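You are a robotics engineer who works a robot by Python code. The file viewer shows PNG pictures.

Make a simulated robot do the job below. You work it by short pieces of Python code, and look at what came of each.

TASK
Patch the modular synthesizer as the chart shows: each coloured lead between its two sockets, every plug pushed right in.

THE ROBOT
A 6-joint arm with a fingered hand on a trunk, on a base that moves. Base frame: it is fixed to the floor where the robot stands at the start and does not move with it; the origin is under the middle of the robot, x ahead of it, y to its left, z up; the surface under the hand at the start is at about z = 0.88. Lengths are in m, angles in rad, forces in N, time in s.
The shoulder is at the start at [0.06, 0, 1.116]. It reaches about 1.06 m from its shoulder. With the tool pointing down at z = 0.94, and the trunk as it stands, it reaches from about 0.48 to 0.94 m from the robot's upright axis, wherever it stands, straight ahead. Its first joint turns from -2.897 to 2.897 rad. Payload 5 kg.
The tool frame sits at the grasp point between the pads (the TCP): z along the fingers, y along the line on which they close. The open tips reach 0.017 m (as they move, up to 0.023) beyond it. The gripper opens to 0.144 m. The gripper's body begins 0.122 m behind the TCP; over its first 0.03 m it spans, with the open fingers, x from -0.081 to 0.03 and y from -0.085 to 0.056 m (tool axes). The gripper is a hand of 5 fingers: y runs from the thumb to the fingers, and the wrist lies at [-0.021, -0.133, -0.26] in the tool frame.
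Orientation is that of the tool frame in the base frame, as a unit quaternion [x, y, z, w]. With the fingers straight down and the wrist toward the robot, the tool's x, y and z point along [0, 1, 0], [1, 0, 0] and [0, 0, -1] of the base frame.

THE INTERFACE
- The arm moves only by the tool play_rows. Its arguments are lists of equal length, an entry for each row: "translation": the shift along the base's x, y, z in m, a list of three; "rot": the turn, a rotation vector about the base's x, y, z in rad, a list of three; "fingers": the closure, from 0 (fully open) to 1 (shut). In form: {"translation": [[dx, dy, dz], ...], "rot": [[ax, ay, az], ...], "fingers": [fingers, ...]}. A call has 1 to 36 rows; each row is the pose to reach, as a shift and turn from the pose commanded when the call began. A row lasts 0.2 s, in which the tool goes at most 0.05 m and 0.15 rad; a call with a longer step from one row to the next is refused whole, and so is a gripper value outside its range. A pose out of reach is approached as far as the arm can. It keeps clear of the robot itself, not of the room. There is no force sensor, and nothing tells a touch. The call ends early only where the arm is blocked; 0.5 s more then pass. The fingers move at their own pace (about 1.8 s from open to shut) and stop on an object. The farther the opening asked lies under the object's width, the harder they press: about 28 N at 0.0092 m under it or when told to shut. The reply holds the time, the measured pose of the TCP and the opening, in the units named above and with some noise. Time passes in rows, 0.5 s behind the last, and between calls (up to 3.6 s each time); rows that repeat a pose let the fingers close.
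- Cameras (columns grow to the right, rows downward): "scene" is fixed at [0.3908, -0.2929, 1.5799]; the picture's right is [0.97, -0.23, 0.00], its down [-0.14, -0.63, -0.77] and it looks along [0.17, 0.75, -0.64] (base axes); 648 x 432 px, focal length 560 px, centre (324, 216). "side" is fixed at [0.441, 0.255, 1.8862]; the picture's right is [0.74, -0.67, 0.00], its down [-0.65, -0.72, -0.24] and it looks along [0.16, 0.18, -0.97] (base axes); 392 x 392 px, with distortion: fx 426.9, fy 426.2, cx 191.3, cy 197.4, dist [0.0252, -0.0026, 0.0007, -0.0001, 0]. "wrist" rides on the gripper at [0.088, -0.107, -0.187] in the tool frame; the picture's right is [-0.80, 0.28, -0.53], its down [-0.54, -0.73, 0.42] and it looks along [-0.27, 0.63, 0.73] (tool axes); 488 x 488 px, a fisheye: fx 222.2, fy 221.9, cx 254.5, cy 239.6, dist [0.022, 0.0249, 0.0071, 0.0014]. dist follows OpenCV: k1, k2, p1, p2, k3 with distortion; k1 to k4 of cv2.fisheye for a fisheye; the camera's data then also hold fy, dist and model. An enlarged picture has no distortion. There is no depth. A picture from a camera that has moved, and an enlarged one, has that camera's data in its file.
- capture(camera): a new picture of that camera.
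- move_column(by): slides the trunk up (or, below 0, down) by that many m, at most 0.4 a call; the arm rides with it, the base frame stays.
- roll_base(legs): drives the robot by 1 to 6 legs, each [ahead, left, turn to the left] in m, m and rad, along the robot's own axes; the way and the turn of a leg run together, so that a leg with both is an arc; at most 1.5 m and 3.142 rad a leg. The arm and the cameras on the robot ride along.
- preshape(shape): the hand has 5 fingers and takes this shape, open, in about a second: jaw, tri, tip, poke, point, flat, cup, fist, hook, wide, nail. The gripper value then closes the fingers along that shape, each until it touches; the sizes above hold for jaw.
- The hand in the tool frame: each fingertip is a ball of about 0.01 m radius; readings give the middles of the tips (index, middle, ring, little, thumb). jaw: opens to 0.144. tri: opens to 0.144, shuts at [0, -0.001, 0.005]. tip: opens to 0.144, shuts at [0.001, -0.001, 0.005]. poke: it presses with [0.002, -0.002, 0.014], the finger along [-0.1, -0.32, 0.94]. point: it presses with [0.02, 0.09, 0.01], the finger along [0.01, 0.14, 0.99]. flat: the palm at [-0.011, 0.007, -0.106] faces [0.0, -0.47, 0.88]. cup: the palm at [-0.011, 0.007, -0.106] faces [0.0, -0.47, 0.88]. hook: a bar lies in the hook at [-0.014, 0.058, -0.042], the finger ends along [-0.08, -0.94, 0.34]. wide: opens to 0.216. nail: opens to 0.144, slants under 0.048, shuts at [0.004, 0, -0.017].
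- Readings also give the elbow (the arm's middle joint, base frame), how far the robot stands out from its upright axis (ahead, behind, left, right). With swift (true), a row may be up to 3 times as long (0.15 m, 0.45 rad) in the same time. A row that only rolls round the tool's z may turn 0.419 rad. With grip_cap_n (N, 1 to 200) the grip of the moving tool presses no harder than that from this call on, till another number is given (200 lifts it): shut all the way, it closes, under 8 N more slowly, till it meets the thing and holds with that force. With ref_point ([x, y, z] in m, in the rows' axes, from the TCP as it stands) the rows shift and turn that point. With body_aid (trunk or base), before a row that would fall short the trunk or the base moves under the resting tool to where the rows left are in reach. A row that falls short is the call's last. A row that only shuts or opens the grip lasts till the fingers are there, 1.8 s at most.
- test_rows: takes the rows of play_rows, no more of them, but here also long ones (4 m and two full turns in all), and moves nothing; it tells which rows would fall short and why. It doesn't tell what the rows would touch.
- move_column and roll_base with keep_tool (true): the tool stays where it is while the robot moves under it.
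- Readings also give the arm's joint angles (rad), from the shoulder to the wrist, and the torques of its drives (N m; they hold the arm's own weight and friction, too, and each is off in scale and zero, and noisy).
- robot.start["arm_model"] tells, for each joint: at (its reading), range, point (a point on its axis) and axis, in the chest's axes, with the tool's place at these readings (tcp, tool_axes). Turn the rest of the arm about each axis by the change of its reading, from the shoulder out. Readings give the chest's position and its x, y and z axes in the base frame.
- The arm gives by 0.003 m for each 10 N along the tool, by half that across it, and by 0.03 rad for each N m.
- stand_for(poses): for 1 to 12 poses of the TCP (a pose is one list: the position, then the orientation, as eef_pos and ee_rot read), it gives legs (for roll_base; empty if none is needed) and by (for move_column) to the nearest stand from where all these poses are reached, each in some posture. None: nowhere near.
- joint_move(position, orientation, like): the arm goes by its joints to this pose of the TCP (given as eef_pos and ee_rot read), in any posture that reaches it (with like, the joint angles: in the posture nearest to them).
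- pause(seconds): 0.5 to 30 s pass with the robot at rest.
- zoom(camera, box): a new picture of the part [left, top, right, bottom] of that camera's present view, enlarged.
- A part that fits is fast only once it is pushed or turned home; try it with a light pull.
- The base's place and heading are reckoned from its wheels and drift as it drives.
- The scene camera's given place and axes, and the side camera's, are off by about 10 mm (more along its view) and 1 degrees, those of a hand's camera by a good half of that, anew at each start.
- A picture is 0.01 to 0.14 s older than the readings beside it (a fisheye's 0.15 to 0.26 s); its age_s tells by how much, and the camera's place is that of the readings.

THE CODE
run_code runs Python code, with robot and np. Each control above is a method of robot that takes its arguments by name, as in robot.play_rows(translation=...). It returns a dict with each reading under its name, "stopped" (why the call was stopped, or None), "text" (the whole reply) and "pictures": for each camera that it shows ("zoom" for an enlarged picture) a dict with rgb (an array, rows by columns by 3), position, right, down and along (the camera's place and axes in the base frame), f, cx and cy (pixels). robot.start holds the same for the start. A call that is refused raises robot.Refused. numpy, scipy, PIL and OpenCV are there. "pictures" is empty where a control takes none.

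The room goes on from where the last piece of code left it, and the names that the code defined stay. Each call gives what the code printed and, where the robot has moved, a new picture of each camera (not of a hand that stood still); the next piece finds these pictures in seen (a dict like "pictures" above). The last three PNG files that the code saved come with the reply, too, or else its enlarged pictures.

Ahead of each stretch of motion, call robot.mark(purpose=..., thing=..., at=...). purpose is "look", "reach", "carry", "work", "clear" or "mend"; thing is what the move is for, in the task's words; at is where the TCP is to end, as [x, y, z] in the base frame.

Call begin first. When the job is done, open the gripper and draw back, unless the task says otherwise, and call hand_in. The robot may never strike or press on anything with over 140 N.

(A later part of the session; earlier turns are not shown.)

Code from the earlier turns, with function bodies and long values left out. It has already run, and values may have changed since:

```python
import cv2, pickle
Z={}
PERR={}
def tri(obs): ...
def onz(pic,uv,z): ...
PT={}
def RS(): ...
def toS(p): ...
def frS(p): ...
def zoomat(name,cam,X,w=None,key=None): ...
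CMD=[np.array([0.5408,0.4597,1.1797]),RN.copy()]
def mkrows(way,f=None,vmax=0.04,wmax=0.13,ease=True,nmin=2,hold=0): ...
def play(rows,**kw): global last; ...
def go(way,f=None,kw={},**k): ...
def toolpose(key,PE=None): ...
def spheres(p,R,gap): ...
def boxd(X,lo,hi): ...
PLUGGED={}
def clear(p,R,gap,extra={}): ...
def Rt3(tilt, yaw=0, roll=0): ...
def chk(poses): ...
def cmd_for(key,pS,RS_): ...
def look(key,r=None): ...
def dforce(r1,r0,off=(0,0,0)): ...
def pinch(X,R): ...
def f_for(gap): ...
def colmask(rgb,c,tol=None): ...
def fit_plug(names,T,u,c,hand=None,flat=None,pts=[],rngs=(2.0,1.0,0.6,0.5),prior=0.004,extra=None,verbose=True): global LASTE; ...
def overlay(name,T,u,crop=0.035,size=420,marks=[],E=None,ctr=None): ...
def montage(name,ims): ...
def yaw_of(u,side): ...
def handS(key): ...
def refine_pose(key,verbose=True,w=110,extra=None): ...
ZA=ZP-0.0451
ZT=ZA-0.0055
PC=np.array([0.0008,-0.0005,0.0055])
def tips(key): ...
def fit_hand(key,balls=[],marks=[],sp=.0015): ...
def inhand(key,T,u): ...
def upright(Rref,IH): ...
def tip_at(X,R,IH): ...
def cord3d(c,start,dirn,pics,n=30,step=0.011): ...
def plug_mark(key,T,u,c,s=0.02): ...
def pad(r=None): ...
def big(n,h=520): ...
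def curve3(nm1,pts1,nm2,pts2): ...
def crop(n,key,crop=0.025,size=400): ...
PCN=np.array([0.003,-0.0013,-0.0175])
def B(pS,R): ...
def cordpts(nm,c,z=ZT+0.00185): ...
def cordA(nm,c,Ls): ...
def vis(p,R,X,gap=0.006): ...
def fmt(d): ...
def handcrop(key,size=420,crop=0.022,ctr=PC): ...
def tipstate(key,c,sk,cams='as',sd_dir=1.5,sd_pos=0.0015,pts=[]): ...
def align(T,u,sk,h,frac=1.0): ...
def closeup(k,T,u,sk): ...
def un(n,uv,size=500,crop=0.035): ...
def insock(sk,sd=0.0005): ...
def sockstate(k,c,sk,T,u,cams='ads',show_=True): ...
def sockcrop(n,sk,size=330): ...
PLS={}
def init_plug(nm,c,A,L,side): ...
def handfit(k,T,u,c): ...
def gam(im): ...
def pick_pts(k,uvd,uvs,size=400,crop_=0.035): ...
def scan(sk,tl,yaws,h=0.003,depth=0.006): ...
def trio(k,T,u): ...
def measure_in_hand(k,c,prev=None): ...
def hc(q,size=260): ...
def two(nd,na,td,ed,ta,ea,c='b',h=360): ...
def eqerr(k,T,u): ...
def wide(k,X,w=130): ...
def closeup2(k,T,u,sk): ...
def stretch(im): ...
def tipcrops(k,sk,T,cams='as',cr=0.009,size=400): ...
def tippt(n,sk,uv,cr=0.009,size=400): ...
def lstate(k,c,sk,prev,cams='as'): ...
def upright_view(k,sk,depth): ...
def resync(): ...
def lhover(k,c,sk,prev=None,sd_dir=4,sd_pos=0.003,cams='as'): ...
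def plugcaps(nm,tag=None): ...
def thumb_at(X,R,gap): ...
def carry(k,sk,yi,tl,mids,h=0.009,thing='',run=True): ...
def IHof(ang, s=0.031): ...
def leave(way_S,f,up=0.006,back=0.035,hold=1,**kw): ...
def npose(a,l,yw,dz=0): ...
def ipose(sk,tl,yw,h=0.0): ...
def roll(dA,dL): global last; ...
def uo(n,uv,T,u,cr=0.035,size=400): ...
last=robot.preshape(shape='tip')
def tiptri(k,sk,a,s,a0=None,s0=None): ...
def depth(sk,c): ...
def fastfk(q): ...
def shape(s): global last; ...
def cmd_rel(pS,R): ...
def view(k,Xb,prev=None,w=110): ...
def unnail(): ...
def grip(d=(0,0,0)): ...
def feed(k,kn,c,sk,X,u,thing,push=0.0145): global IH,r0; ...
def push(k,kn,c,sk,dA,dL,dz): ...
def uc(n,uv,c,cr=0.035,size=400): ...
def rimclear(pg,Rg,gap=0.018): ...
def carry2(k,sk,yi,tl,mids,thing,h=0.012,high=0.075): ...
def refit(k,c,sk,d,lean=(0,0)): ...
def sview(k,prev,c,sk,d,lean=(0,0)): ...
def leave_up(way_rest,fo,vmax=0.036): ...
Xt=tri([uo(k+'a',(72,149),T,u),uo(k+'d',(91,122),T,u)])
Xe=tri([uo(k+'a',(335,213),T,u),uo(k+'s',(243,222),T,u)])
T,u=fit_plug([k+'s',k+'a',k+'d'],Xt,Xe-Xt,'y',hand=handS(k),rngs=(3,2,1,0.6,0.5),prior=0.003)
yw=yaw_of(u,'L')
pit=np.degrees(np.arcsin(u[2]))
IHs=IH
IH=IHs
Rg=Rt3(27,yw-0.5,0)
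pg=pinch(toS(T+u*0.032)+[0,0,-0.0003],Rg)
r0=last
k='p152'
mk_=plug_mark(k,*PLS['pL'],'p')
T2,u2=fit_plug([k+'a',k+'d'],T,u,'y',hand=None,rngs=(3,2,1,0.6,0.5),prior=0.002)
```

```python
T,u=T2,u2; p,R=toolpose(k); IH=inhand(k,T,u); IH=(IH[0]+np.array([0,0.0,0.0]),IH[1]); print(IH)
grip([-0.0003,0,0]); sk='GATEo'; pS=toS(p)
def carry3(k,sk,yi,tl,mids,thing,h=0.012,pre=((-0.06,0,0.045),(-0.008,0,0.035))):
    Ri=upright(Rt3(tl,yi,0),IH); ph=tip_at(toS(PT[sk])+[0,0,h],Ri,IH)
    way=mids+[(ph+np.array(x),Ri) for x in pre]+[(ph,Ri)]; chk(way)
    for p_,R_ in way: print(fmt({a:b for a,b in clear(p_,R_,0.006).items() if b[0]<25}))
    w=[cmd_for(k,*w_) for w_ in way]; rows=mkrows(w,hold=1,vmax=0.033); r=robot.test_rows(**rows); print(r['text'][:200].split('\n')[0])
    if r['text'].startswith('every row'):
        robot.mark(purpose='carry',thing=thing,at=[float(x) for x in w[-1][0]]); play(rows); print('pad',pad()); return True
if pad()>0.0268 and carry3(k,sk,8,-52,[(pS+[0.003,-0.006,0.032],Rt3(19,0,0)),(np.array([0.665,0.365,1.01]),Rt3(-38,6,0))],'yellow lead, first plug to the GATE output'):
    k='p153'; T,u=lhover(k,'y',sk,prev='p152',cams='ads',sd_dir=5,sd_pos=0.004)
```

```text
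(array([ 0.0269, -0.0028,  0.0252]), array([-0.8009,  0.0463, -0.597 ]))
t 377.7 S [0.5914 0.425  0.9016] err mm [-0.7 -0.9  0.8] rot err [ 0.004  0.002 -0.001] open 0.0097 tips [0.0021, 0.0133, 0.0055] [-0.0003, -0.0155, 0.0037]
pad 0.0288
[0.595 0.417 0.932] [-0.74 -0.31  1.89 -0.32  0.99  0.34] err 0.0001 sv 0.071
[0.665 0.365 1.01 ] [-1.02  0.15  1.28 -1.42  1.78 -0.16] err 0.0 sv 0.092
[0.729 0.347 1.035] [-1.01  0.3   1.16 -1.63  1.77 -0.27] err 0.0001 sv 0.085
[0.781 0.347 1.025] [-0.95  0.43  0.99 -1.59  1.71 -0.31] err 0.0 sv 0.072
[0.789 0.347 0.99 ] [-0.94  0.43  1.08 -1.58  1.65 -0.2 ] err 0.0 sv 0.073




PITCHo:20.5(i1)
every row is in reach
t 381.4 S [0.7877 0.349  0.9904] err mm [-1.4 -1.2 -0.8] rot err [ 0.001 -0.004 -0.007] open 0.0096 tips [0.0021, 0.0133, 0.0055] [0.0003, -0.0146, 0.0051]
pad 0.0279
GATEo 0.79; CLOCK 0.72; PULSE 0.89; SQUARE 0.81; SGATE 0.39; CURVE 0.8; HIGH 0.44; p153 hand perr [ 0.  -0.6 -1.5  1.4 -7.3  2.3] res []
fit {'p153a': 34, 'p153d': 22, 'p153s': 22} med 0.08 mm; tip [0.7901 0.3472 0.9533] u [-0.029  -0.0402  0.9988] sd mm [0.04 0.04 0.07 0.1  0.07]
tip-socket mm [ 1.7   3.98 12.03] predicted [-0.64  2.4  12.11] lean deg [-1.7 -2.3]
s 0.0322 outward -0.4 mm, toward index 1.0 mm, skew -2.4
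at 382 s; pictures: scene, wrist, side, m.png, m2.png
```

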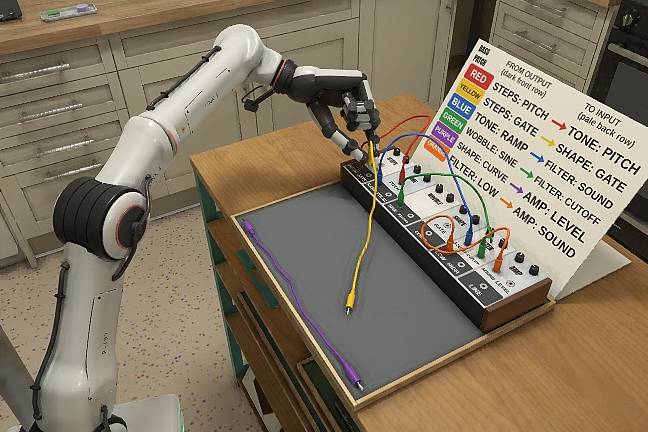

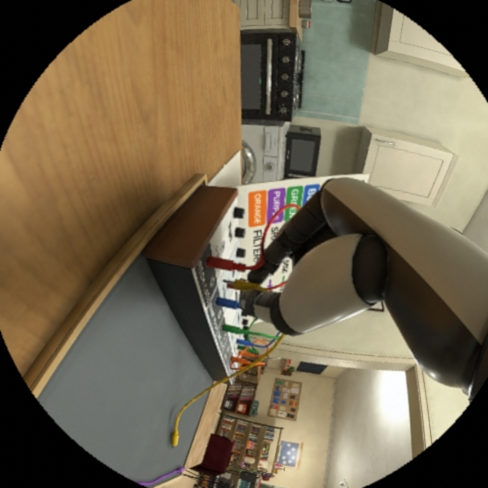

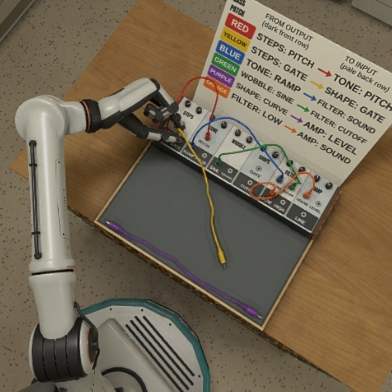

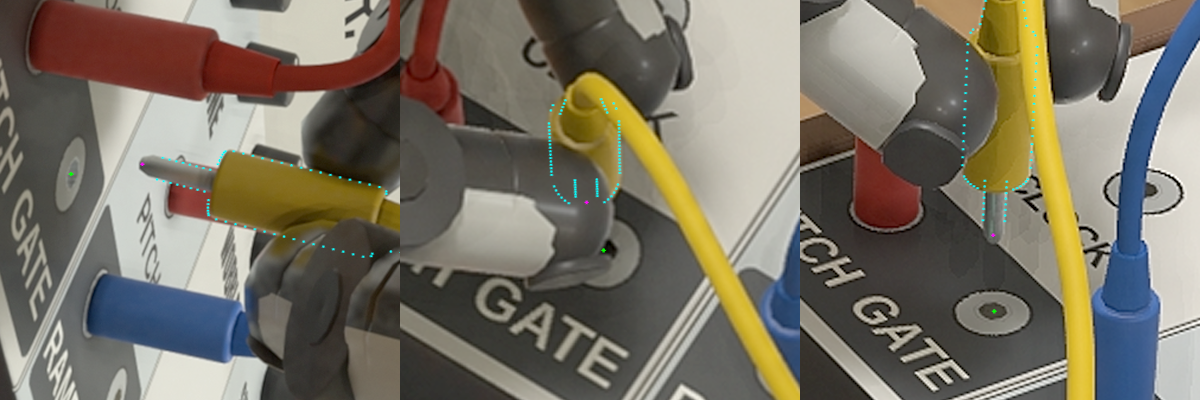

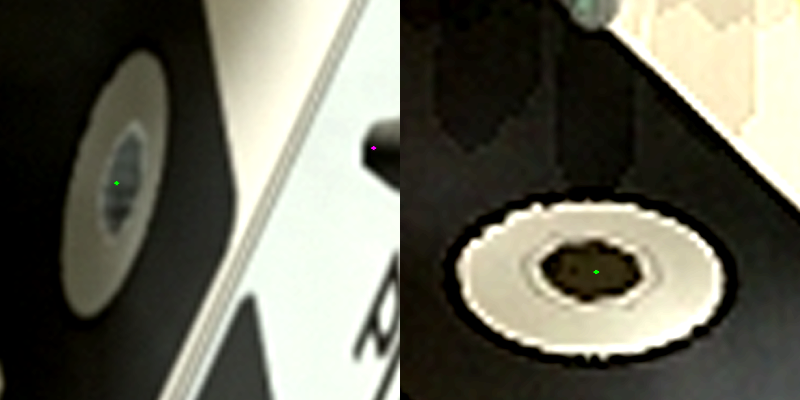

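```python
X=tiptri(k,sk,(366,147),(192,22),a0=(121,182),s0=(192,271)); T=X+u*0.0013; IH=inhand(k,T,u)
w=align(T,u,sk,0.003); print(fmt({a:b for a,b in clear(toS(w[0])-[0,0,0.016],RS().T@w[1],0.006).items() if b[0]<25}))
go([w],nmin=3,hold=1)
k0=k; k='p154'; T,u=lhover(k,'y',sk,prev=k0,cams='ads')
```

```text
tip [ 1.76  3.49 11.2 ] reproj [-1.   0.5] [ 0.3 -0.6]
synth:9.2(t10) PITCHo:10.1(m20) RAMP:22.6(t10)
t 382.5 S [0.7881 0.3477 0.9809] err mm [-0.3 -0.6 -0.6] rot err [ 0.    -0.002 -0.005] open 0.0096 tips [0.0021, 0.0133, 0.0055] [0.0003, -0.0146, 0.0051]
GATEo 0.84; PULSE 0.88; CLOCK 0.7; SQUARE 0.73; SGATE 0.39; CURVE 0.72; HIGH 0.33; LEVEL 0.33; p154 hand perr [-0.5 -0.6 -0.8  2.8 -3.2  4. ] res []
fit {'p154a': 42, 'p154d': 27, 'p154s': 36} med 0.11 mm; tip [0.7896 0.3439 0.9441] u [-0.002   0.0036  1.    ] sd mm [0.03 0.04 0.06 0.07 0.07]
tip-socket mm [1.22 0.72 2.82] predicted [1.2  0.38 3.16] lean deg [-0.1  0.2]
s 0.0321 outward -0.5 mm, toward index 0.8 mm, skew -2.6
at 383 s; pictures: scene, wrist, side, m.png, m2.png
```

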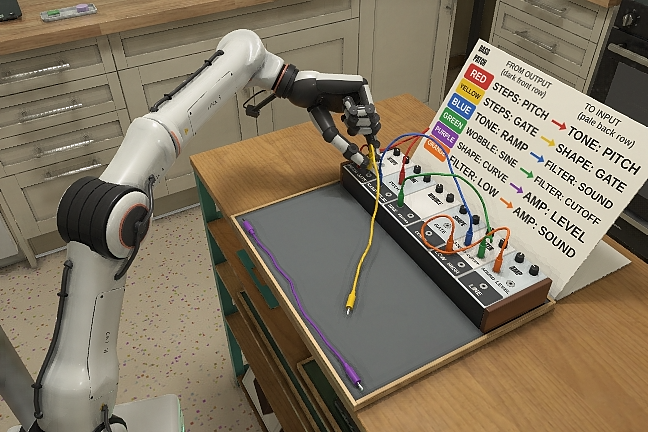

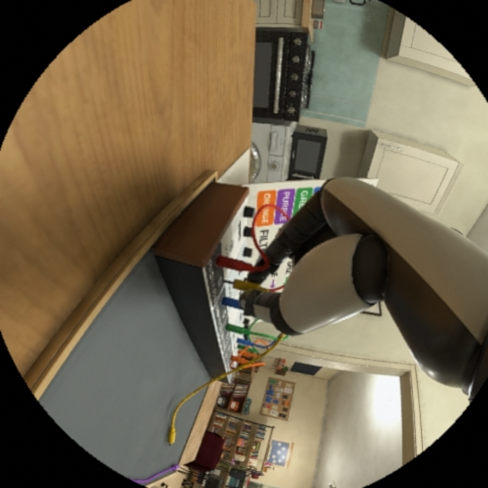

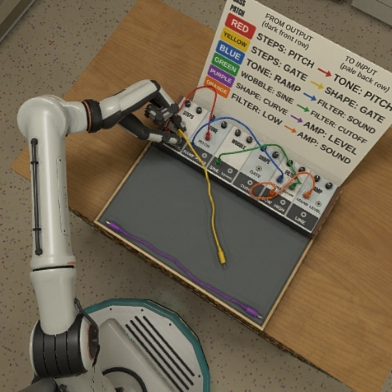

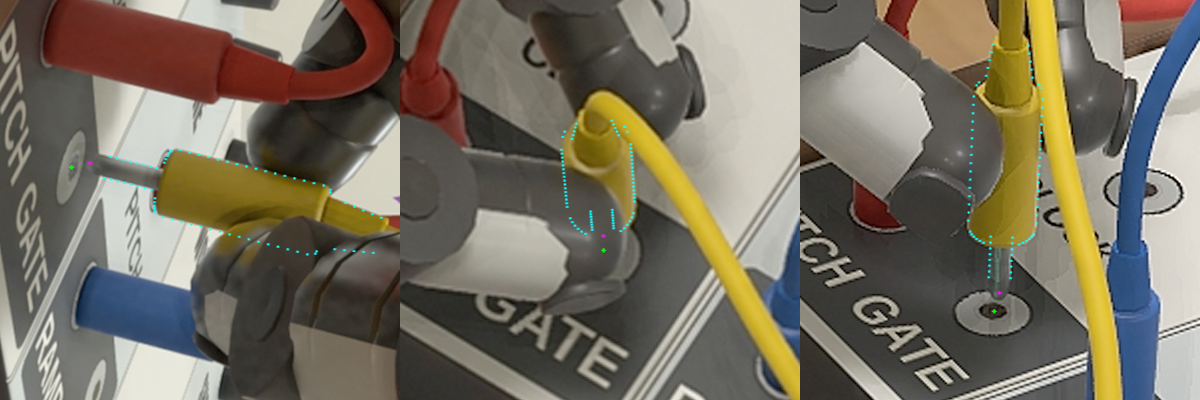

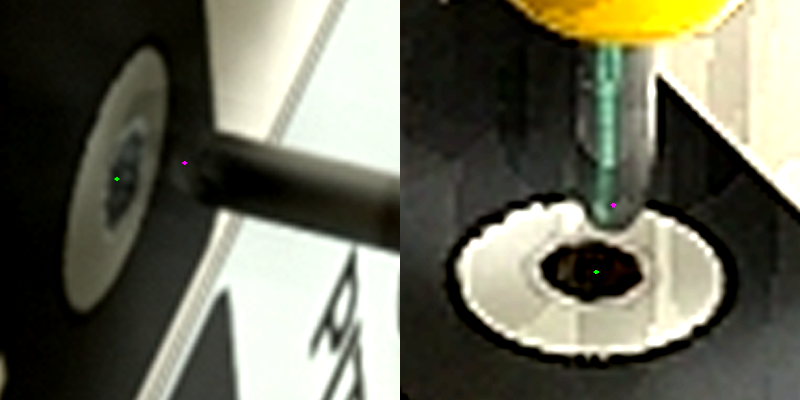

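```python
def feed(k,kn,c,sk,X,u,thing,push=0.0155,bias=0.001,cap=16):
    global IH,r0
    e=X-PT[sk]; h=e[2]; e[2]=0; r0=last; IH=inhand(k,X+u*0.001,u)
    robot.mark(purpose='work',thing=thing,at=[float(x) for x in CMD[0]-e-[0,0,0.02]])
    go([(CMD[0]-e*1.15-[0,0,0.0006],CMD[1]),(CMD[0]-e*1.05-[0,0,h+0.0075],CMD[1])],nmin=5); F=dforce(last,r0,PC)[0]; print(F)
    T,u=lstate(kn,c,sk,k,cams='ads'); d=toS(T-PT[sk])
    if -0.008<d[2]<-0.0025 and F[2]<6:
        sh=-u*0.022; sh[2]=0; b=-CMD[1][:,1]*bias; b[2]=0
        go([(CMD[0]+sh*0.8+b*0.3-[0,0,0.003],CMD[1]),(CMD[0]+sh+b-[0,0,push],CMD[1])],nmin=6,kw=dict(grip_cap_n=cap)); print(dforce(last,r0,PC)[0])
        dd=min(0.013,-d[2]+(r0['eef_pos'][2]-h-0.006-last['eef_pos'][2]))
        T,u=sview(kn+'b',kn,c,sk,max(dd,0.006)); kn+='b'
    return kn,T,u
X=tiptri(k,sk,(171,161),(213,220),a0=(121,178),s0=(192,271))
k,T,u=feed(k,'p155','y',sk,X,u,'yellow lead, first plug into the GATE output')
```

```text
tip [1.28 0.47 2.  ] reproj [ 0.4 -0.2] [-0.1  0.2]
t 384.0 S [0.7868 0.346  0.9728] err mm [-0.3 -1.9  0.8] rot err [ 0.002 -0.004 -0.005] open 0.0096 tips [0.0002, 0.0122, 0.0054] [0.0003, -0.0146, 0.0051]
[0.1489 0.3854 2.4528]
CLOCK 0.64; PULSE 0.86; CLOCK 0.72; SQUARE 0.7; SGATE 0.39; CURVE 0.68; p155 hand perr [-0.1 -0.6  1.1  3.6 -1.4  2.8] res []
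fit {'p155a': 41, 'p155d': 29, 'p155s': 41} med 0.15 mm; tip [0.7884 0.3431 0.9379] u [-0.005   0.0131  0.9999] sd mm [0.03 0.04 0.06 0.07 0.07]
tip-socket [ 0.  -0.1 -3.4] lean [-0.3  0.8]
s 0.0317 outward -0.9 mm, toward index 1.4 mm, skew 0.7
t 385.5 S [0.7852 0.3472 0.9637] err mm [-1.1 -0.1  7.2] rot err [ 0.001 -0.014 -0.005] open 0.0077 tips [0.0002, 0.0122, 0.0054] [-0.0021, -0.0138, 0.0027]
[ 3.8909  3.2982 11.6859]
CLOCK 0.61; PULSE 0.8; CLOCK 0.67; SQUARE 0.61; SGATE 0.4; CURVE 0.66; p155b hand perr [ 0.4  0.2  0.7 -0.5 -0.6  0.5] res []
fit {'p155ba': 38, 'p155bs': 42, 'p155bd': 29} med 0.2 mm; tip [0.7884 0.3432 0.9284] u [-0.0017 -0.0095  1.    ] sd mm [0.04 0.04 0.11 0.07 0.11]
tip-socket [  0.    0.  -12.9] lean [-0.1 -0.5]
s 0.0323 outward 0.2 mm, toward index 2.0 mm, skew -6.4
at 386 s; pictures: scene, wrist, side, m.png, m2.png
```

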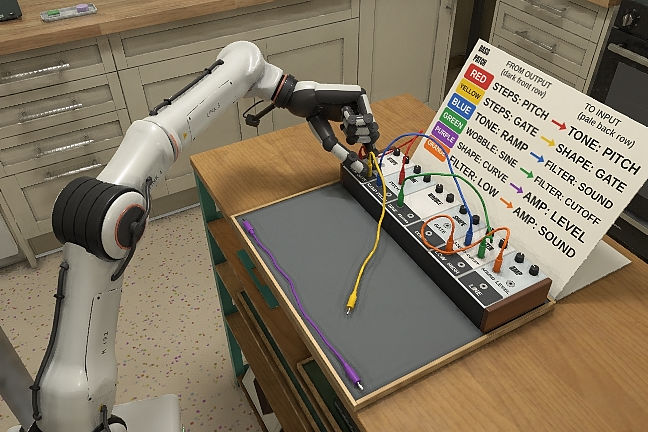

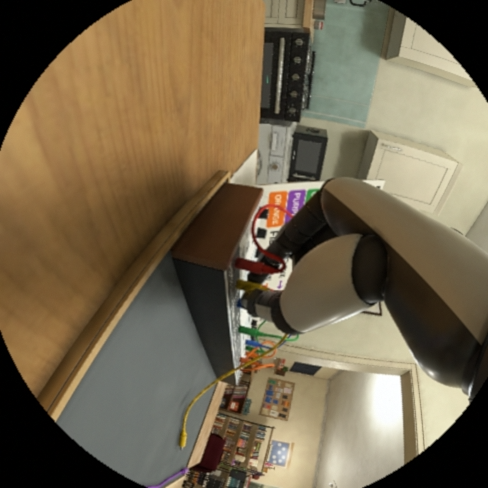

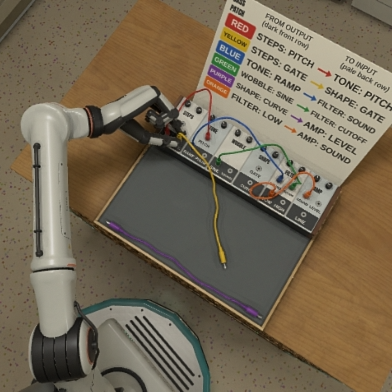

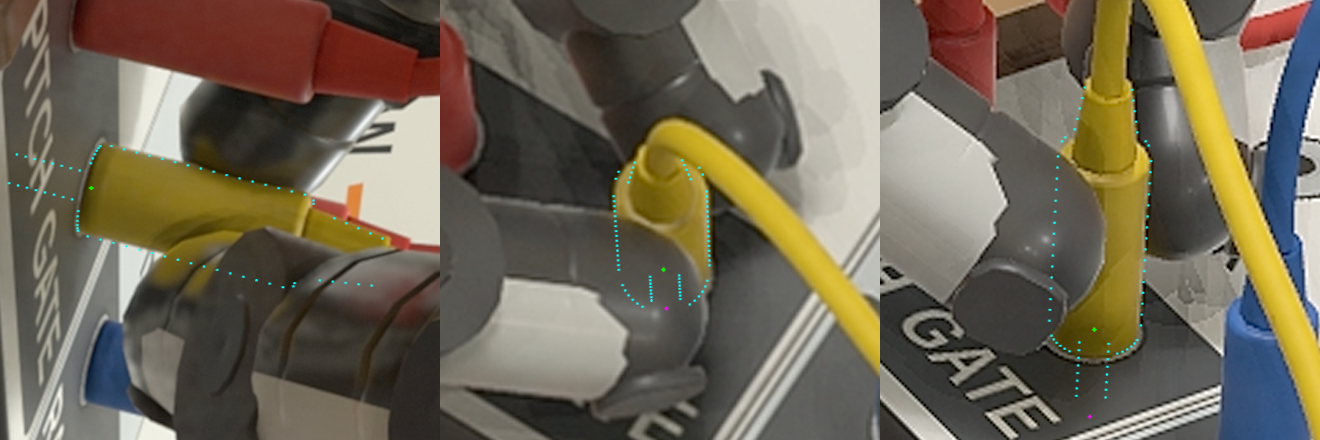

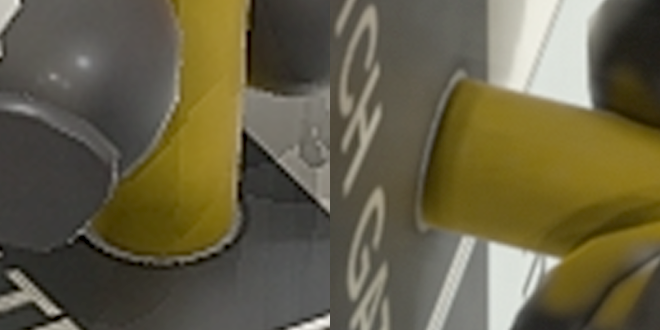

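```python
PLUGGED['GATEo']='y'
Xc=frS([0.62,0.135,ZA]); zoomat('y2d','side',Xc,w=66); zoomat('y2s','scene',Xc)
def autofit(nd,ns,c):
    m=colmask(Z[nd]['rgb'],c); dt=cv2.distanceTransform(m.astype(np.uint8),cv2.DIST_L2,5); ys,xs=np.nonzero(dt>dt.max()*0.8); P=np.c_[xs,ys]+0.5; cen=P.mean(0)
    d=np.linalg.svd(P-cen)[2][0]; ys,xs=np.nonzero(m); Q=np.c_[xs,ys]+0.5; near=Q[np.linalg.norm(Q-cen,axis=1)<dt.max()*9]; 
    if ((near-cen)@d).mean()<0: d=-d
    a=onz(nd,cen,ZA); b=onz(nd,cen+d*20,ZA); uu=(b-a)/np.linalg.norm(b-a)
    return fit_plug([nd,ns],a-uu*0.026,uu,c,rngs=(4,3,2,1,0.6,0.5),prior=0.005)
T,u=autofit('y2d','y2s','y'); PLS['y2']=(T,u); yw=yaw_of(u,'R'); print(yw,np.degrees(np.arcsin(u[2]))); montage('m',[gam(overlay('y2d',T,u)),gam(overlay('y2s',T,u))])
X=toS(T+u*0.027); pn,Rn=npose(X[0],X[1],yw,0.020)
rows,ok,way=leave_up([(np.array([0.715,0.385,1.05]),Rt3(-42,0,0)),(np.array([0.63,0.26,1.02]),Rt3(-15,yw*0.6,0)),(pn+[-0.006,0.008,0.07],Rn)],f_for(0.019))
chk([way[-1],(pn,Rn),npose(0.506,0.31,-90),(np.array([0.605,0.31,0.97]),Rt3(0,-5,0)),(pinch([0.51,0.31,0.893],Rt3(20,88,0)),Rt3(20,88,0))])
```

```text
fit {'y2d': 58, 'y2s': 58} med 0.1 mm; tip [0.5962 0.0968 0.8962] u [ 0.707   0.7072 -0.0024] sd mm [0.03 0.06 0.12 0.05 0.19]
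-44.98944664938418 -0.13661170948001314
[0.784 0.358 0.994] [-0.96  0.47  1.03 -1.63  1.72 -0.27] err 0.0 sv 0.075
[0.779 0.389 1.054] [-1.01  0.63  0.62 -1.72  1.92 -0.56] err 0.0 sv 0.041
[0.715 0.385 1.05 ] [-1.01  0.49  0.72 -1.65  2.09 -0.47] err 0.0001 sv 0.042
[0.63 0.26 1.02] [-0.77 -0.    1.33 -1.29  1.94  0.16] err 0.0 sv 0.054
[0.608 0.121 0.974] [-0.4  -0.27  1.7  -0.98  1.57  0.48] err 0.0 sv 0.094
PITCHo:14.2(i10) GATEo:10.9(i10)




every row is in reach
[0.608 0.121 0.974] [-0.4  -0.27  1.7  -0.98  1.57  0.48] err 0.0 sv 0.089
[0.614 0.113 0.904] [-0.37 -0.28  1.88 -0.92  1.37  0.62] err 0.0001 sv 0.116
[0.503 0.309 0.884] [-0.99 -0.05  1.71 -1.44  2.45  1.28] err 0.0 sv 0.085
[0.605 0.31  0.97 ] [-0.7  -0.27  1.71 -0.71  1.35  0.18] err 0.0 sv 0.092
[0.513 0.31  0.898] [-0.31  0.03  1.65 -0.06  2.14 -2.1 ] err 0.0001 sv 0.106
at 386 s; pictures: scene, wrist, side, m.png
```

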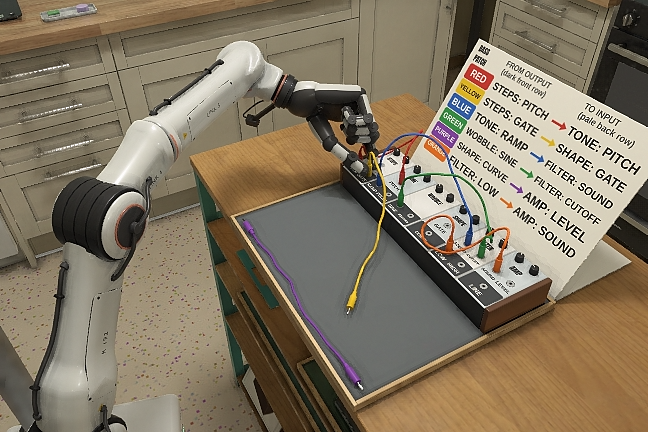

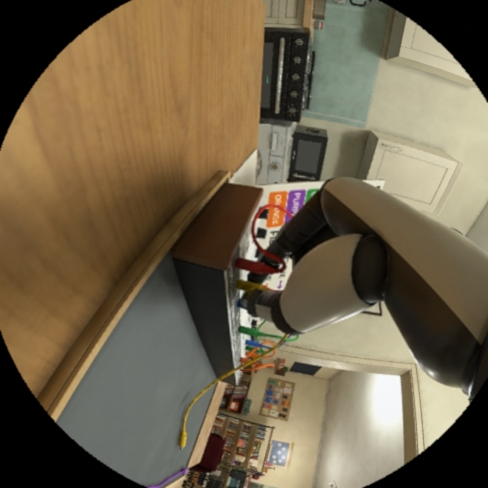

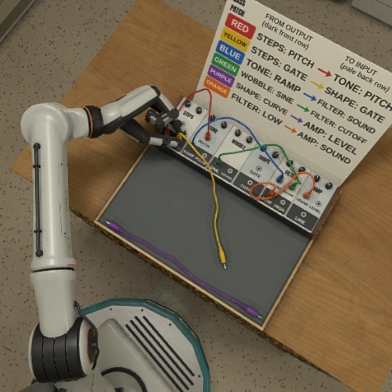

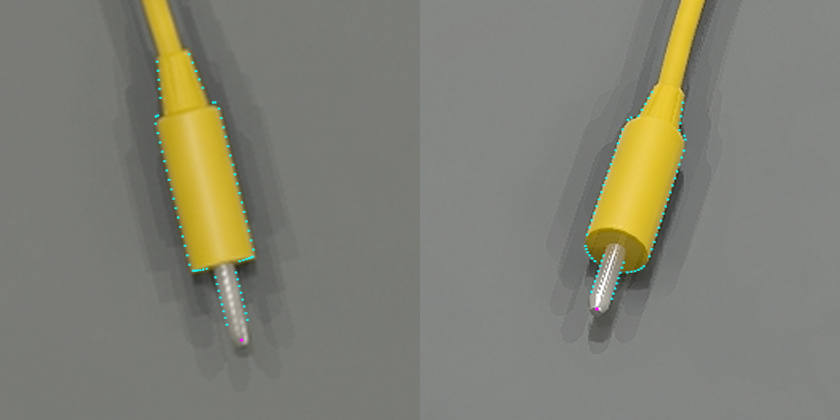

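```python
robot.mark(purpose='clear',thing='yellow lead at the GATE output',at=[float(x) for x in frS(way[-1][0])]); play(rows,grip_cap_n=5)
robot.mark(purpose='reach',thing='yellow lead, second plug',at=[float(x) for x in frS(pn-[0,0,0.02])])
zoomat('y2s','scene',T+u*0.026); T,u=fit_plug(['y2s'],T,u,'y',flat=ZA,rngs=(4,3,2,1,0.6,0.5),prior=0.003); yw=yaw_of(u,'R'); print(yw)
X=toS(T+u*0.027); pn,Rn=npose(X[0],X[1],yw,0.020)
shape('nail'); fo=f_for(0.0185)
go([cmd_rel(pn+[0,0,0.015],Rn),cmd_rel(pn,Rn)],f=fo,nmin=9,hold=1)
k='p156'; view(k,T+u*0.026); refine_pose(k); mk_=plug_mark(k,T,u,'y'); fit_hand(k,[(k+'s',4,-40,100)],[mk_]); print([toS(x) for x in tips(k)]); trio(k,T,u)
```

```text
t 389.6 S [0.6079 0.1192 0.9739] err mm [-0.2 -1.6 -0.3] rot err [ 0.009 -0.002 -0.002] open 0.0199 tips [0.001, 0.0203, 0.0053] [0.0003, -0.0196, 0.0039]
fit {'y2s': 58} med 0.07 mm; tip [0.5963 0.0969 0.8968] u [ 0.704   0.709  -0.0418] sd mm [0.06 0.18 0.22 0.06 0.16]
-44.795776579985656
t 393.1 S [0.6138 0.1122 0.9044] err mm [-0.5 -2.5 -0.1] rot err [ 0.006 -0.    -0.002] open 0.0204 tips [0.0041, 0.0199, -0.0157] [0.0028, -0.0215, -0.018]
p156 5 sockets; perr [ 2.5  1.5 -0.7  0.1 -1.8 -0.3] rms px 0.11
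p156 hand perr [  1.3   1.2  -2.4   2.6 -10.4  -0.3] res [-3.6 -4.2 -0.7  0.3]
[array([0.634, 0.102, 0.918]), array([0.6037, 0.1304, 0.92  ])]
at 393 s; pictures: scene, wrist, side, m.png
```

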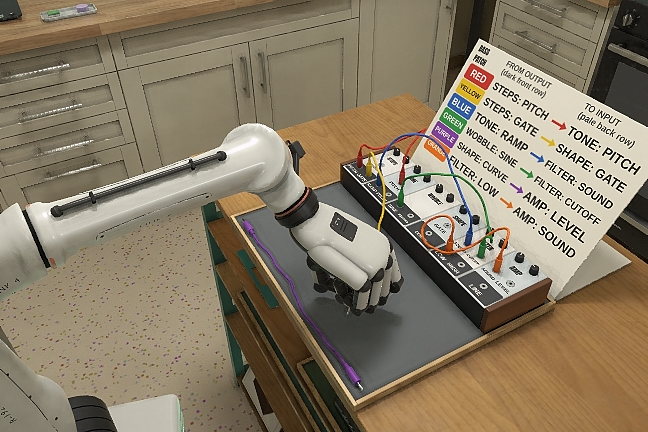

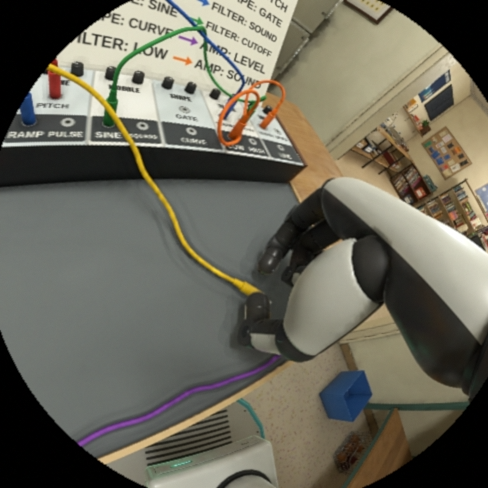

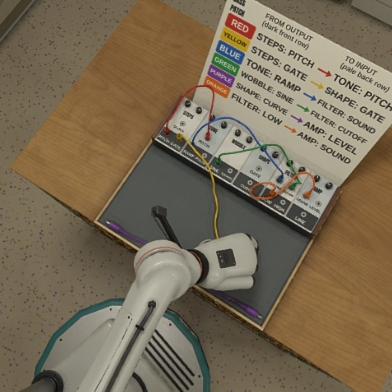

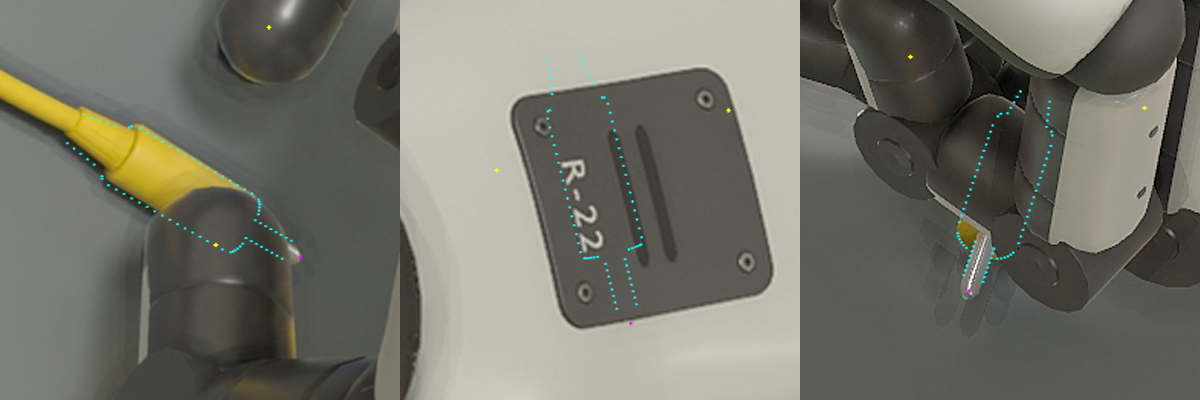

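```python
T,u=PLS['y2']; yw=yaw_of(u,'R'); refine_pose(k); mk_=plug_mark(k,T,u,'y'); fit_hand(k,[],[mk_]); print([toS(x) for x in tips(k)])
def nailpick(k,kn,c,T,u,yw):
    global r0
    X=toS(T+u*0.027); pn,Rn=npose(X[0],X[1],yw,-0.0004); r0=last
    go([cmd_for(k,pn+[0,0,0.009],Rn),cmd_for(k,pn,Rn)],nmin=5); F=dforce(last,r0,PCN)[0]; print(F)
    view(kn,T+u*0.026,prev=k); refine_pose(kn); mk_=plug_mark(kn,T,u,c); fit_hand(kn,[],[mk_]); hs=[1000*(x[2]-ZT) for x in tips(kn)]; print('heights',np.round(hs,1)); trio(kn,T,u)
    return hs
hs=nailpick(k,'p157','y',T,u,yw); k='p157'
```

```text
p156 5 sockets; perr [ 2.6  1.7 -0.8 -0.3 -1.9 -1. ] rms px 0.08
p156 hand perr [ 2.2  1.8 -1.5  0.4 -5.4 -1.6] res [-1.2  0.2]
[array([0.6338, 0.1022, 0.9188]), array([0.6036, 0.1306, 0.921 ])]
t 394.5 S [0.6109 0.1125 0.8866] err mm [-0.5 -1.5  2.4] rot err [-0.001 -0.004 -0.005] open 0.0178 tips [0.003, 0.0188, -0.0155] [0.0028, -0.0206, -0.0173]
[ 0.9872 -0.566   2.6242]
p157 5 sockets; perr [ 2.   0.3 -0.3 -1.8 -2.   0.6] rms px 0.1
p157 hand perr [ 1.7  0.4 -0.9 -1.3 -4.8 -0. ] res [-0.8  1.6]
heights [ 9.6 11.1]
at 395 s; pictures: scene, wrist, side, m.png
```

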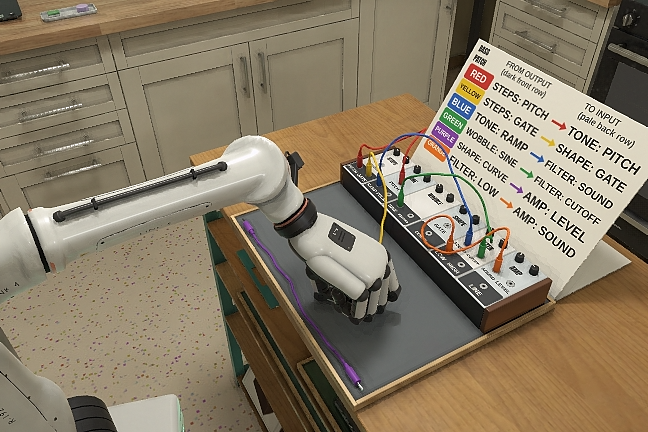

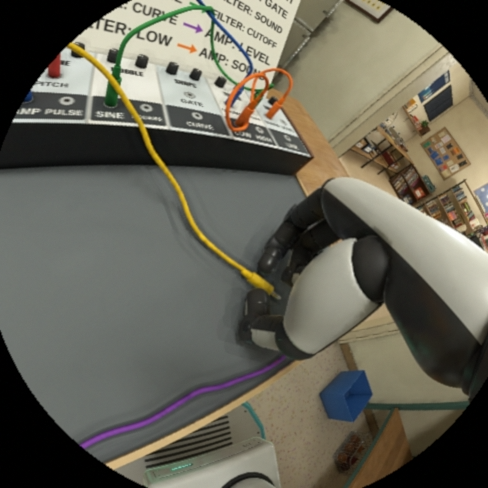

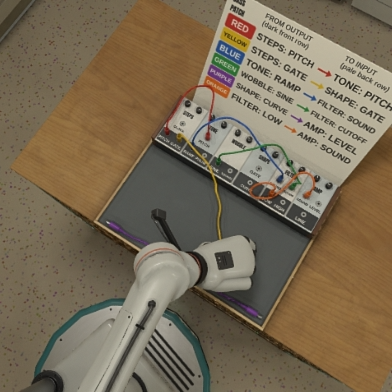

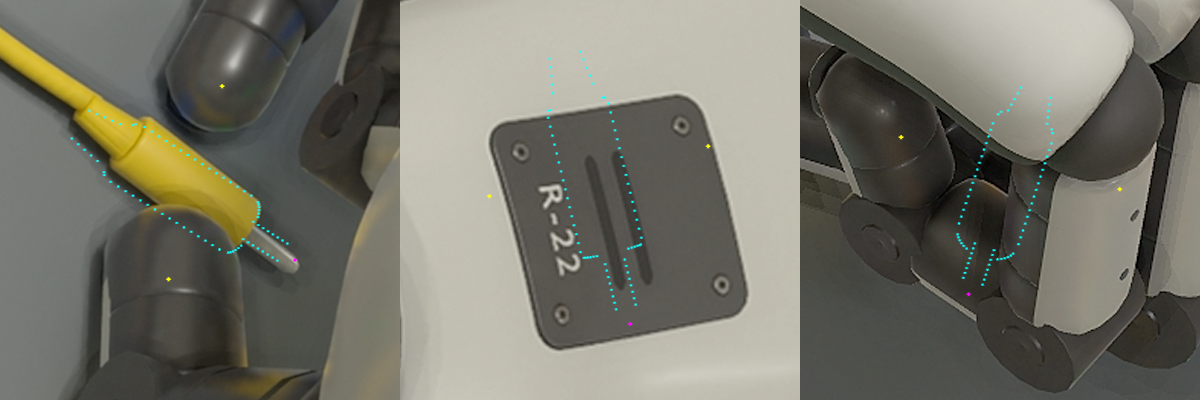

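```python
def nailclose():
    play(dict(translation=[[0,0,0]]*2,rot=[[0,0,0]]*2,fingers=[1.0]*2),grip_cap_n=5); print('pad',pad())
    if pad()>0.029: play(dict(translation=[[0,0,0]],rot=[[0,0,0]],fingers=[1.0])); print('pad',pad())
    return 0.0235<pad()<0.0295
if nailclose():
    robot.mark(purpose='carry',thing='yellow lead, second plug onto the front rim for a square grip',at=[float(x) for x in frS([0.506,0.315,0.887])])
    p,R=toolpose(k); pS=toS(p); Rs=RS().T@R
    Rn=Rt3(0,-88,0); Xs=np.array([0.5085,0.318,0.9025]); pt_=Xs-Rn@np.array([0.0036,-0.0003,-0.0165])
    way=[(pS+[0,0.002,0.008],Rs),(pS+[-0.006,0.018,0.024],Rt3(0,-50,0)),(np.array([0.545,0.26,0.913]),Rt3(0,-78,0)),(pt_+[0.002,-0.003,0.024],Rn),(pt_,Rn)]; chk(way)
    go([cmd_for(k,*w_) for w_ in way],vmax=0.024,hold=1); print('pad',pad())
    d_=np.array([-0.99,0.05,0.12]); IH=(np.array([0.0036,-0.0005,-0.0115])+d_*0.027,-d_)
    look('p158'); PERR['p158']=PERR[k].copy(); k='p158'; refine_pose(k); p,R=toolpose(k); T,u=p+R@IH[0],R@IH[1]
    view(k,T+u*0.026); rim=[(frS([a,l,0.894]),(255,0,0)) for a in (0.524,0.530) for l in np.arange(0.28,0.36,0.004)]
    montage('m',[gam(overlay(k+q,T,u,marks=rim,size=400)) for q in 'ads']); print(toS(T))
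```

```text
t 395.8 S [0.6101 0.1122 0.8846] err mm [-1.3 -1.8  0.4] rot err [-0.001 -0.002 -0.003] open 0.0073 tips [0.0057, 0.0126, -0.0168] [0.0026, -0.0145, -0.018]
pad 0.0271
[0.614 0.115 0.894] [-0.39 -0.29  1.91 -0.93  1.34  0.66] err 0.0 sv 0.118
[0.608 0.131 0.91 ] [-0.45 -0.27  1.86 -1.01  1.49  0.72] err 0.0 sv 0.12
[0.545 0.26  0.913] [-0.87 -0.11  1.7  -1.4   2.23  1.1 ] err 0.0 sv 0.099
[0.507 0.315 0.91 ] [-1.   -0.04  1.64 -1.53  2.54  1.16] err 0.0001 sv 0.074
[0.505 0.318 0.886] [-1.01 -0.04  1.7  -1.44  2.44  1.27] err 0.0 sv 0.075
t 398.8 S [0.5    0.3183 0.8848] err mm [-2.4 -0.7  0.3] rot err [-0.001 -0.005 -0.001] open 0.0054 tips [0.0043, 0.0121, -0.0163] [0.004, -0.0136, -0.0183]
pad 0.0257
p158 2 sockets; perr [ 1.3 -0.5  0.9  0.  -2.9  1.8] rms px 0.05
[0.4792 0.3143 0.8938]
at 399 s; pictures: scene, wrist, side, m.png
```

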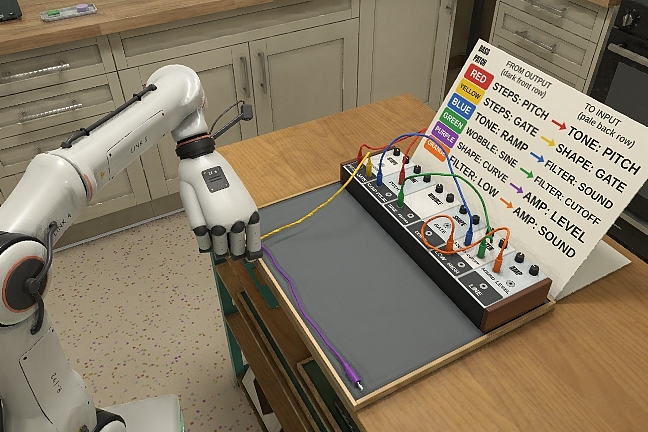

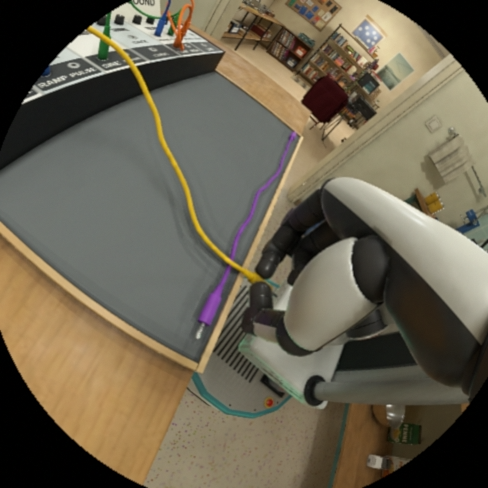

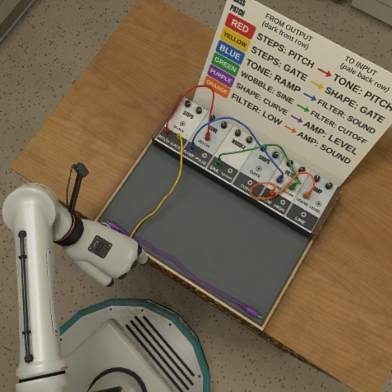

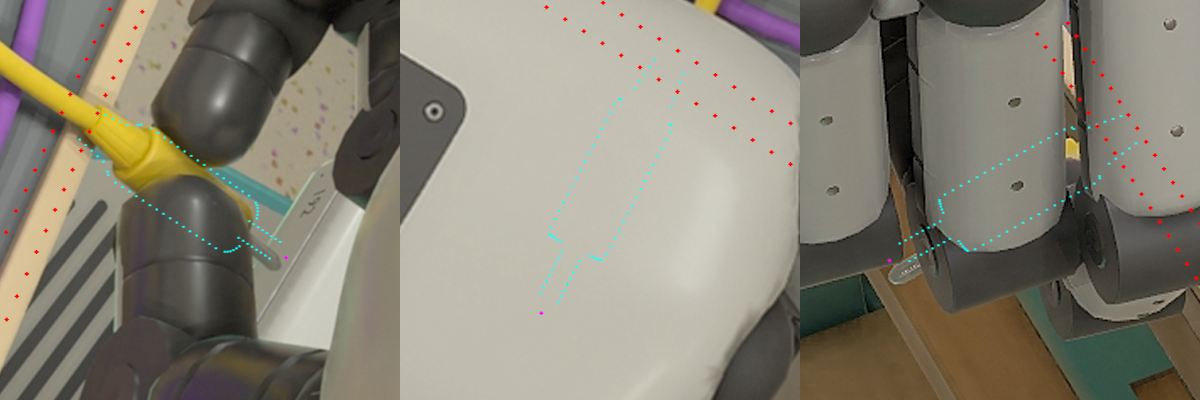

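```python
def unnail2():
    fo=f_for(0.021)
    play(dict(translation=[[0,0,-0.001],[0,0,0.0],[0,0,0.01],[0,0,0.03],[0,0,0.048]],rot=[[0,0,0]]*5,fingers=[f_for(0.016),fo,fo,f_for(0.035),f_for(0.05)]))
def swing(k,l,thing):
    Rg=Rt3(20,88,0); ph=pinch([0.509,l,0.913],Rg)
    robot.mark(purpose='reach',thing=thing,at=[float(x) for x in frS(ph-[0,0,0.02])])
    shape('tip'); fo=f_for(0.018)
    way=[(np.array([0.555,l-0.018,0.96]),Rt3(0,-55,0)),(np.array([0.605,l,0.97]),Rt3(0,-5,0)),(np.array([0.575,l+0.015,0.96]),Rt3(4,45,0)),(ph+[0.003,0,0.016],Rt3(15,80,0)),(ph,Rg)]; chk(way)
    rows=mkrows([cmd_for(k,*w_) for w_ in way],f=fo,wmax=0.14,hold=1); r=robot.test_rows(**rows); print(r['text'].split('\n')[0][:300])
    if r['text'].startswith('every row'): play(rows); return True
unnail2()
if swing(k,0.316,'yellow lead, second plug (plugging grip)'):
    k='p159'; PERR[k]=np.r_[frS([0.002,0,0]),0,0,0]; Xb=frS([0.508,0.316,0.89]); view(k,Xb)
    montage('m',[gam(overlay(k+q,None,None,ctr=Xb,crop=0.035,size=400,marks=[(x,(255,255,0)) for x in tips(k)])) for q in 'ads'])
```

```text
t 400.4 S [0.5014 0.3181 0.9317] err mm [-1.  -0.9 -0.8] rot err [ 0.003 -0.005 -0.001] open 0.0439 tips [0.002, 0.034, -0.0144] [0.0022, -0.0351, -0.0168]
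[0.555 0.298 0.96 ] [-0.94 -0.16  1.64 -1.35  2.07  0.86] err 0.0 sv 0.067
[0.605 0.316 0.97 ] [-0.72 -0.26  1.7  -0.73  1.36  0.2 ] err 0.0 sv 0.106
[0.575 0.331 0.96 ] [-0.42 -0.25  1.72  0.05  1.41 -1.08] err 0.0 sv 0.104
[0.515 0.316 0.934] [-0.3  -0.08  1.65  0.01  2.02 -1.92] err 0.0 sv 0.119
[0.512 0.316 0.918] [-0.32  0.03  1.6  -0.08  2.18 -2.09] err 0.0 sv 0.112
every row is in reach
t 407.0 S [0.5114 0.3189 0.9172] err mm [-0.3 -0.4  0.4] rot err [ 0.004 -0.002 -0.003] open 0.0175 tips [0.0012, 0.0196, 0.0064] [0.0, -0.021, 0.0036]
at 407 s; pictures: scene, wrist, side, m.png
```

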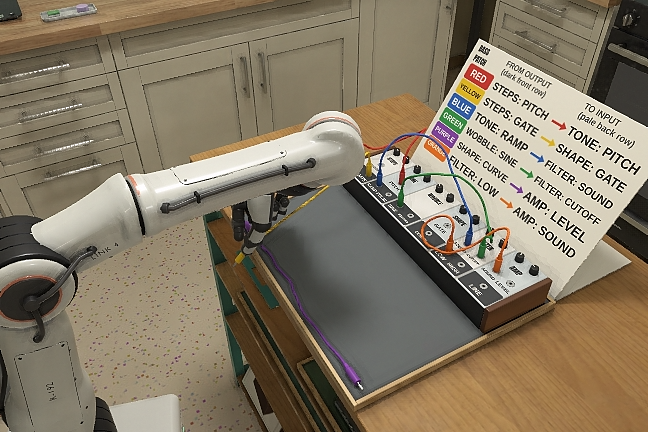

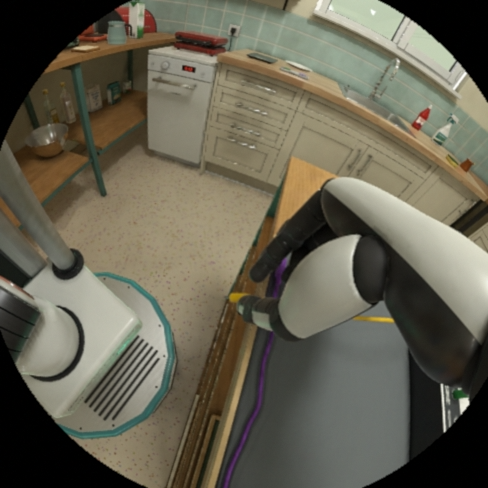

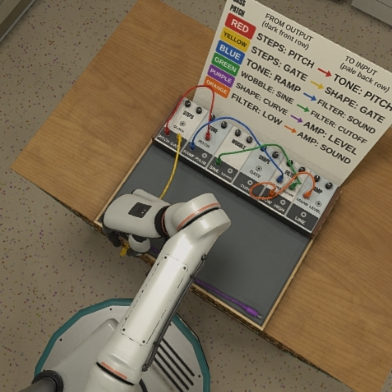

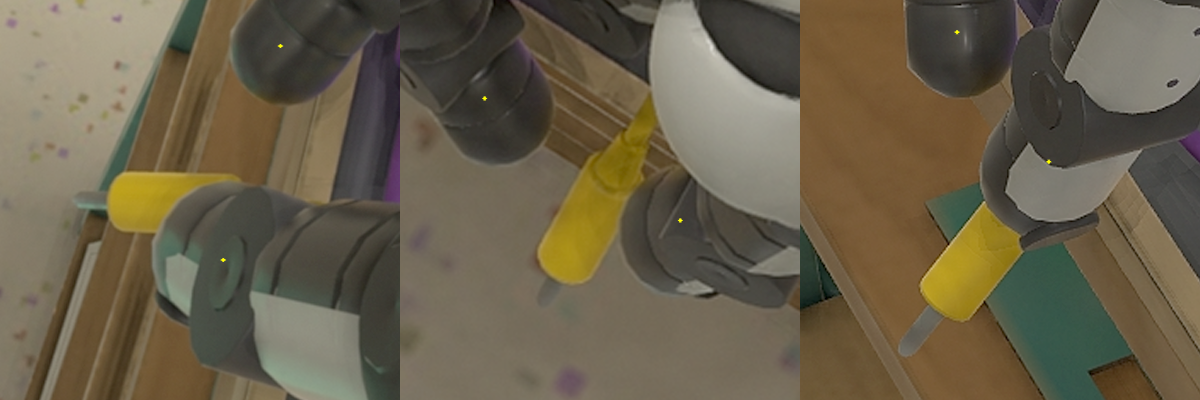

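```python
Xt=tri([uc(k+'d',(145,299),Xb),uc(k+'s',(106,350),Xb)]); Xf=tri([uc(k+'d',(230,140),Xb),uc(k+'s',(215,205),Xb)]); print(toS(Xt),toS(Xf))
T,u=fit_plug([k+'s',k+'d'],Xt,Xf-Xt,'y',hand=handS(k),rngs=(3,2,1,0.6,0.5),prior=0.005); yw=yaw_of(u,'L'); pit=np.degrees(np.arcsin(u[2])); print(yw,pit,toS(T+u*0.039))
mk_=plug_mark(k,T,u,'y'); fit_hand(k,[(k+'d',0,10,130),(k+'d',4,100,220),(k+'s',0,30,150)],[mk_]); print([toS(x) for x in tips(k)]); trio(k,T,u)
for tl in (-8,0,6):
    Rg=Rt3(tl,yw,0); pg=pinch(toS(T+u*0.033),Rg); Xs,rs,Ns=spheres(pg,Rg,0.018); d2=Xs[:,2]-rs-ZT-0.011; d2[Xs[:,0]<0.515]=1; print(tl,rimclear(pg,Rg),np.round(-Rg.T@toS(u),2),d2.min().round(4),Ns[d2.argmin()])
```

```text
[0.4884 0.3204 0.8585] [0.516  0.3204 0.8818]
fit {'p159s': 35, 'p159d': 48} med 0.07 mm; tip [0.4884 0.3205 0.8585] u [ 0.64   -0.1002  0.7618] sd mm [0.06 0.05 0.09 0.17 0.1 ]
81.10643143426384 49.6220011182868 [0.5134 0.3166 0.8882]
p159 hand perr [ 1.5 -0.9 -0.5 -0.2 -1.4 -1.3] res [-2.  -1.5  0.8 -1.2 -1.2 -1.1  1.  -1.1]
[array([0.5111, 0.3374, 0.9095]), array([0.5116, 0.2967, 0.9117])]
-8 (np.float64(2.2), 'i1') [ 0.75 -0.    0.66] 0.0208 m2
0 (np.float64(0.5), 'i1') [ 0.65 -0.    0.76] 0.0194 m2
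6 (np.float64(-0.7), 'i1') [ 0.56 -0.    0.83] -0.0127 i1
at 407 s; pictures: m.png
```

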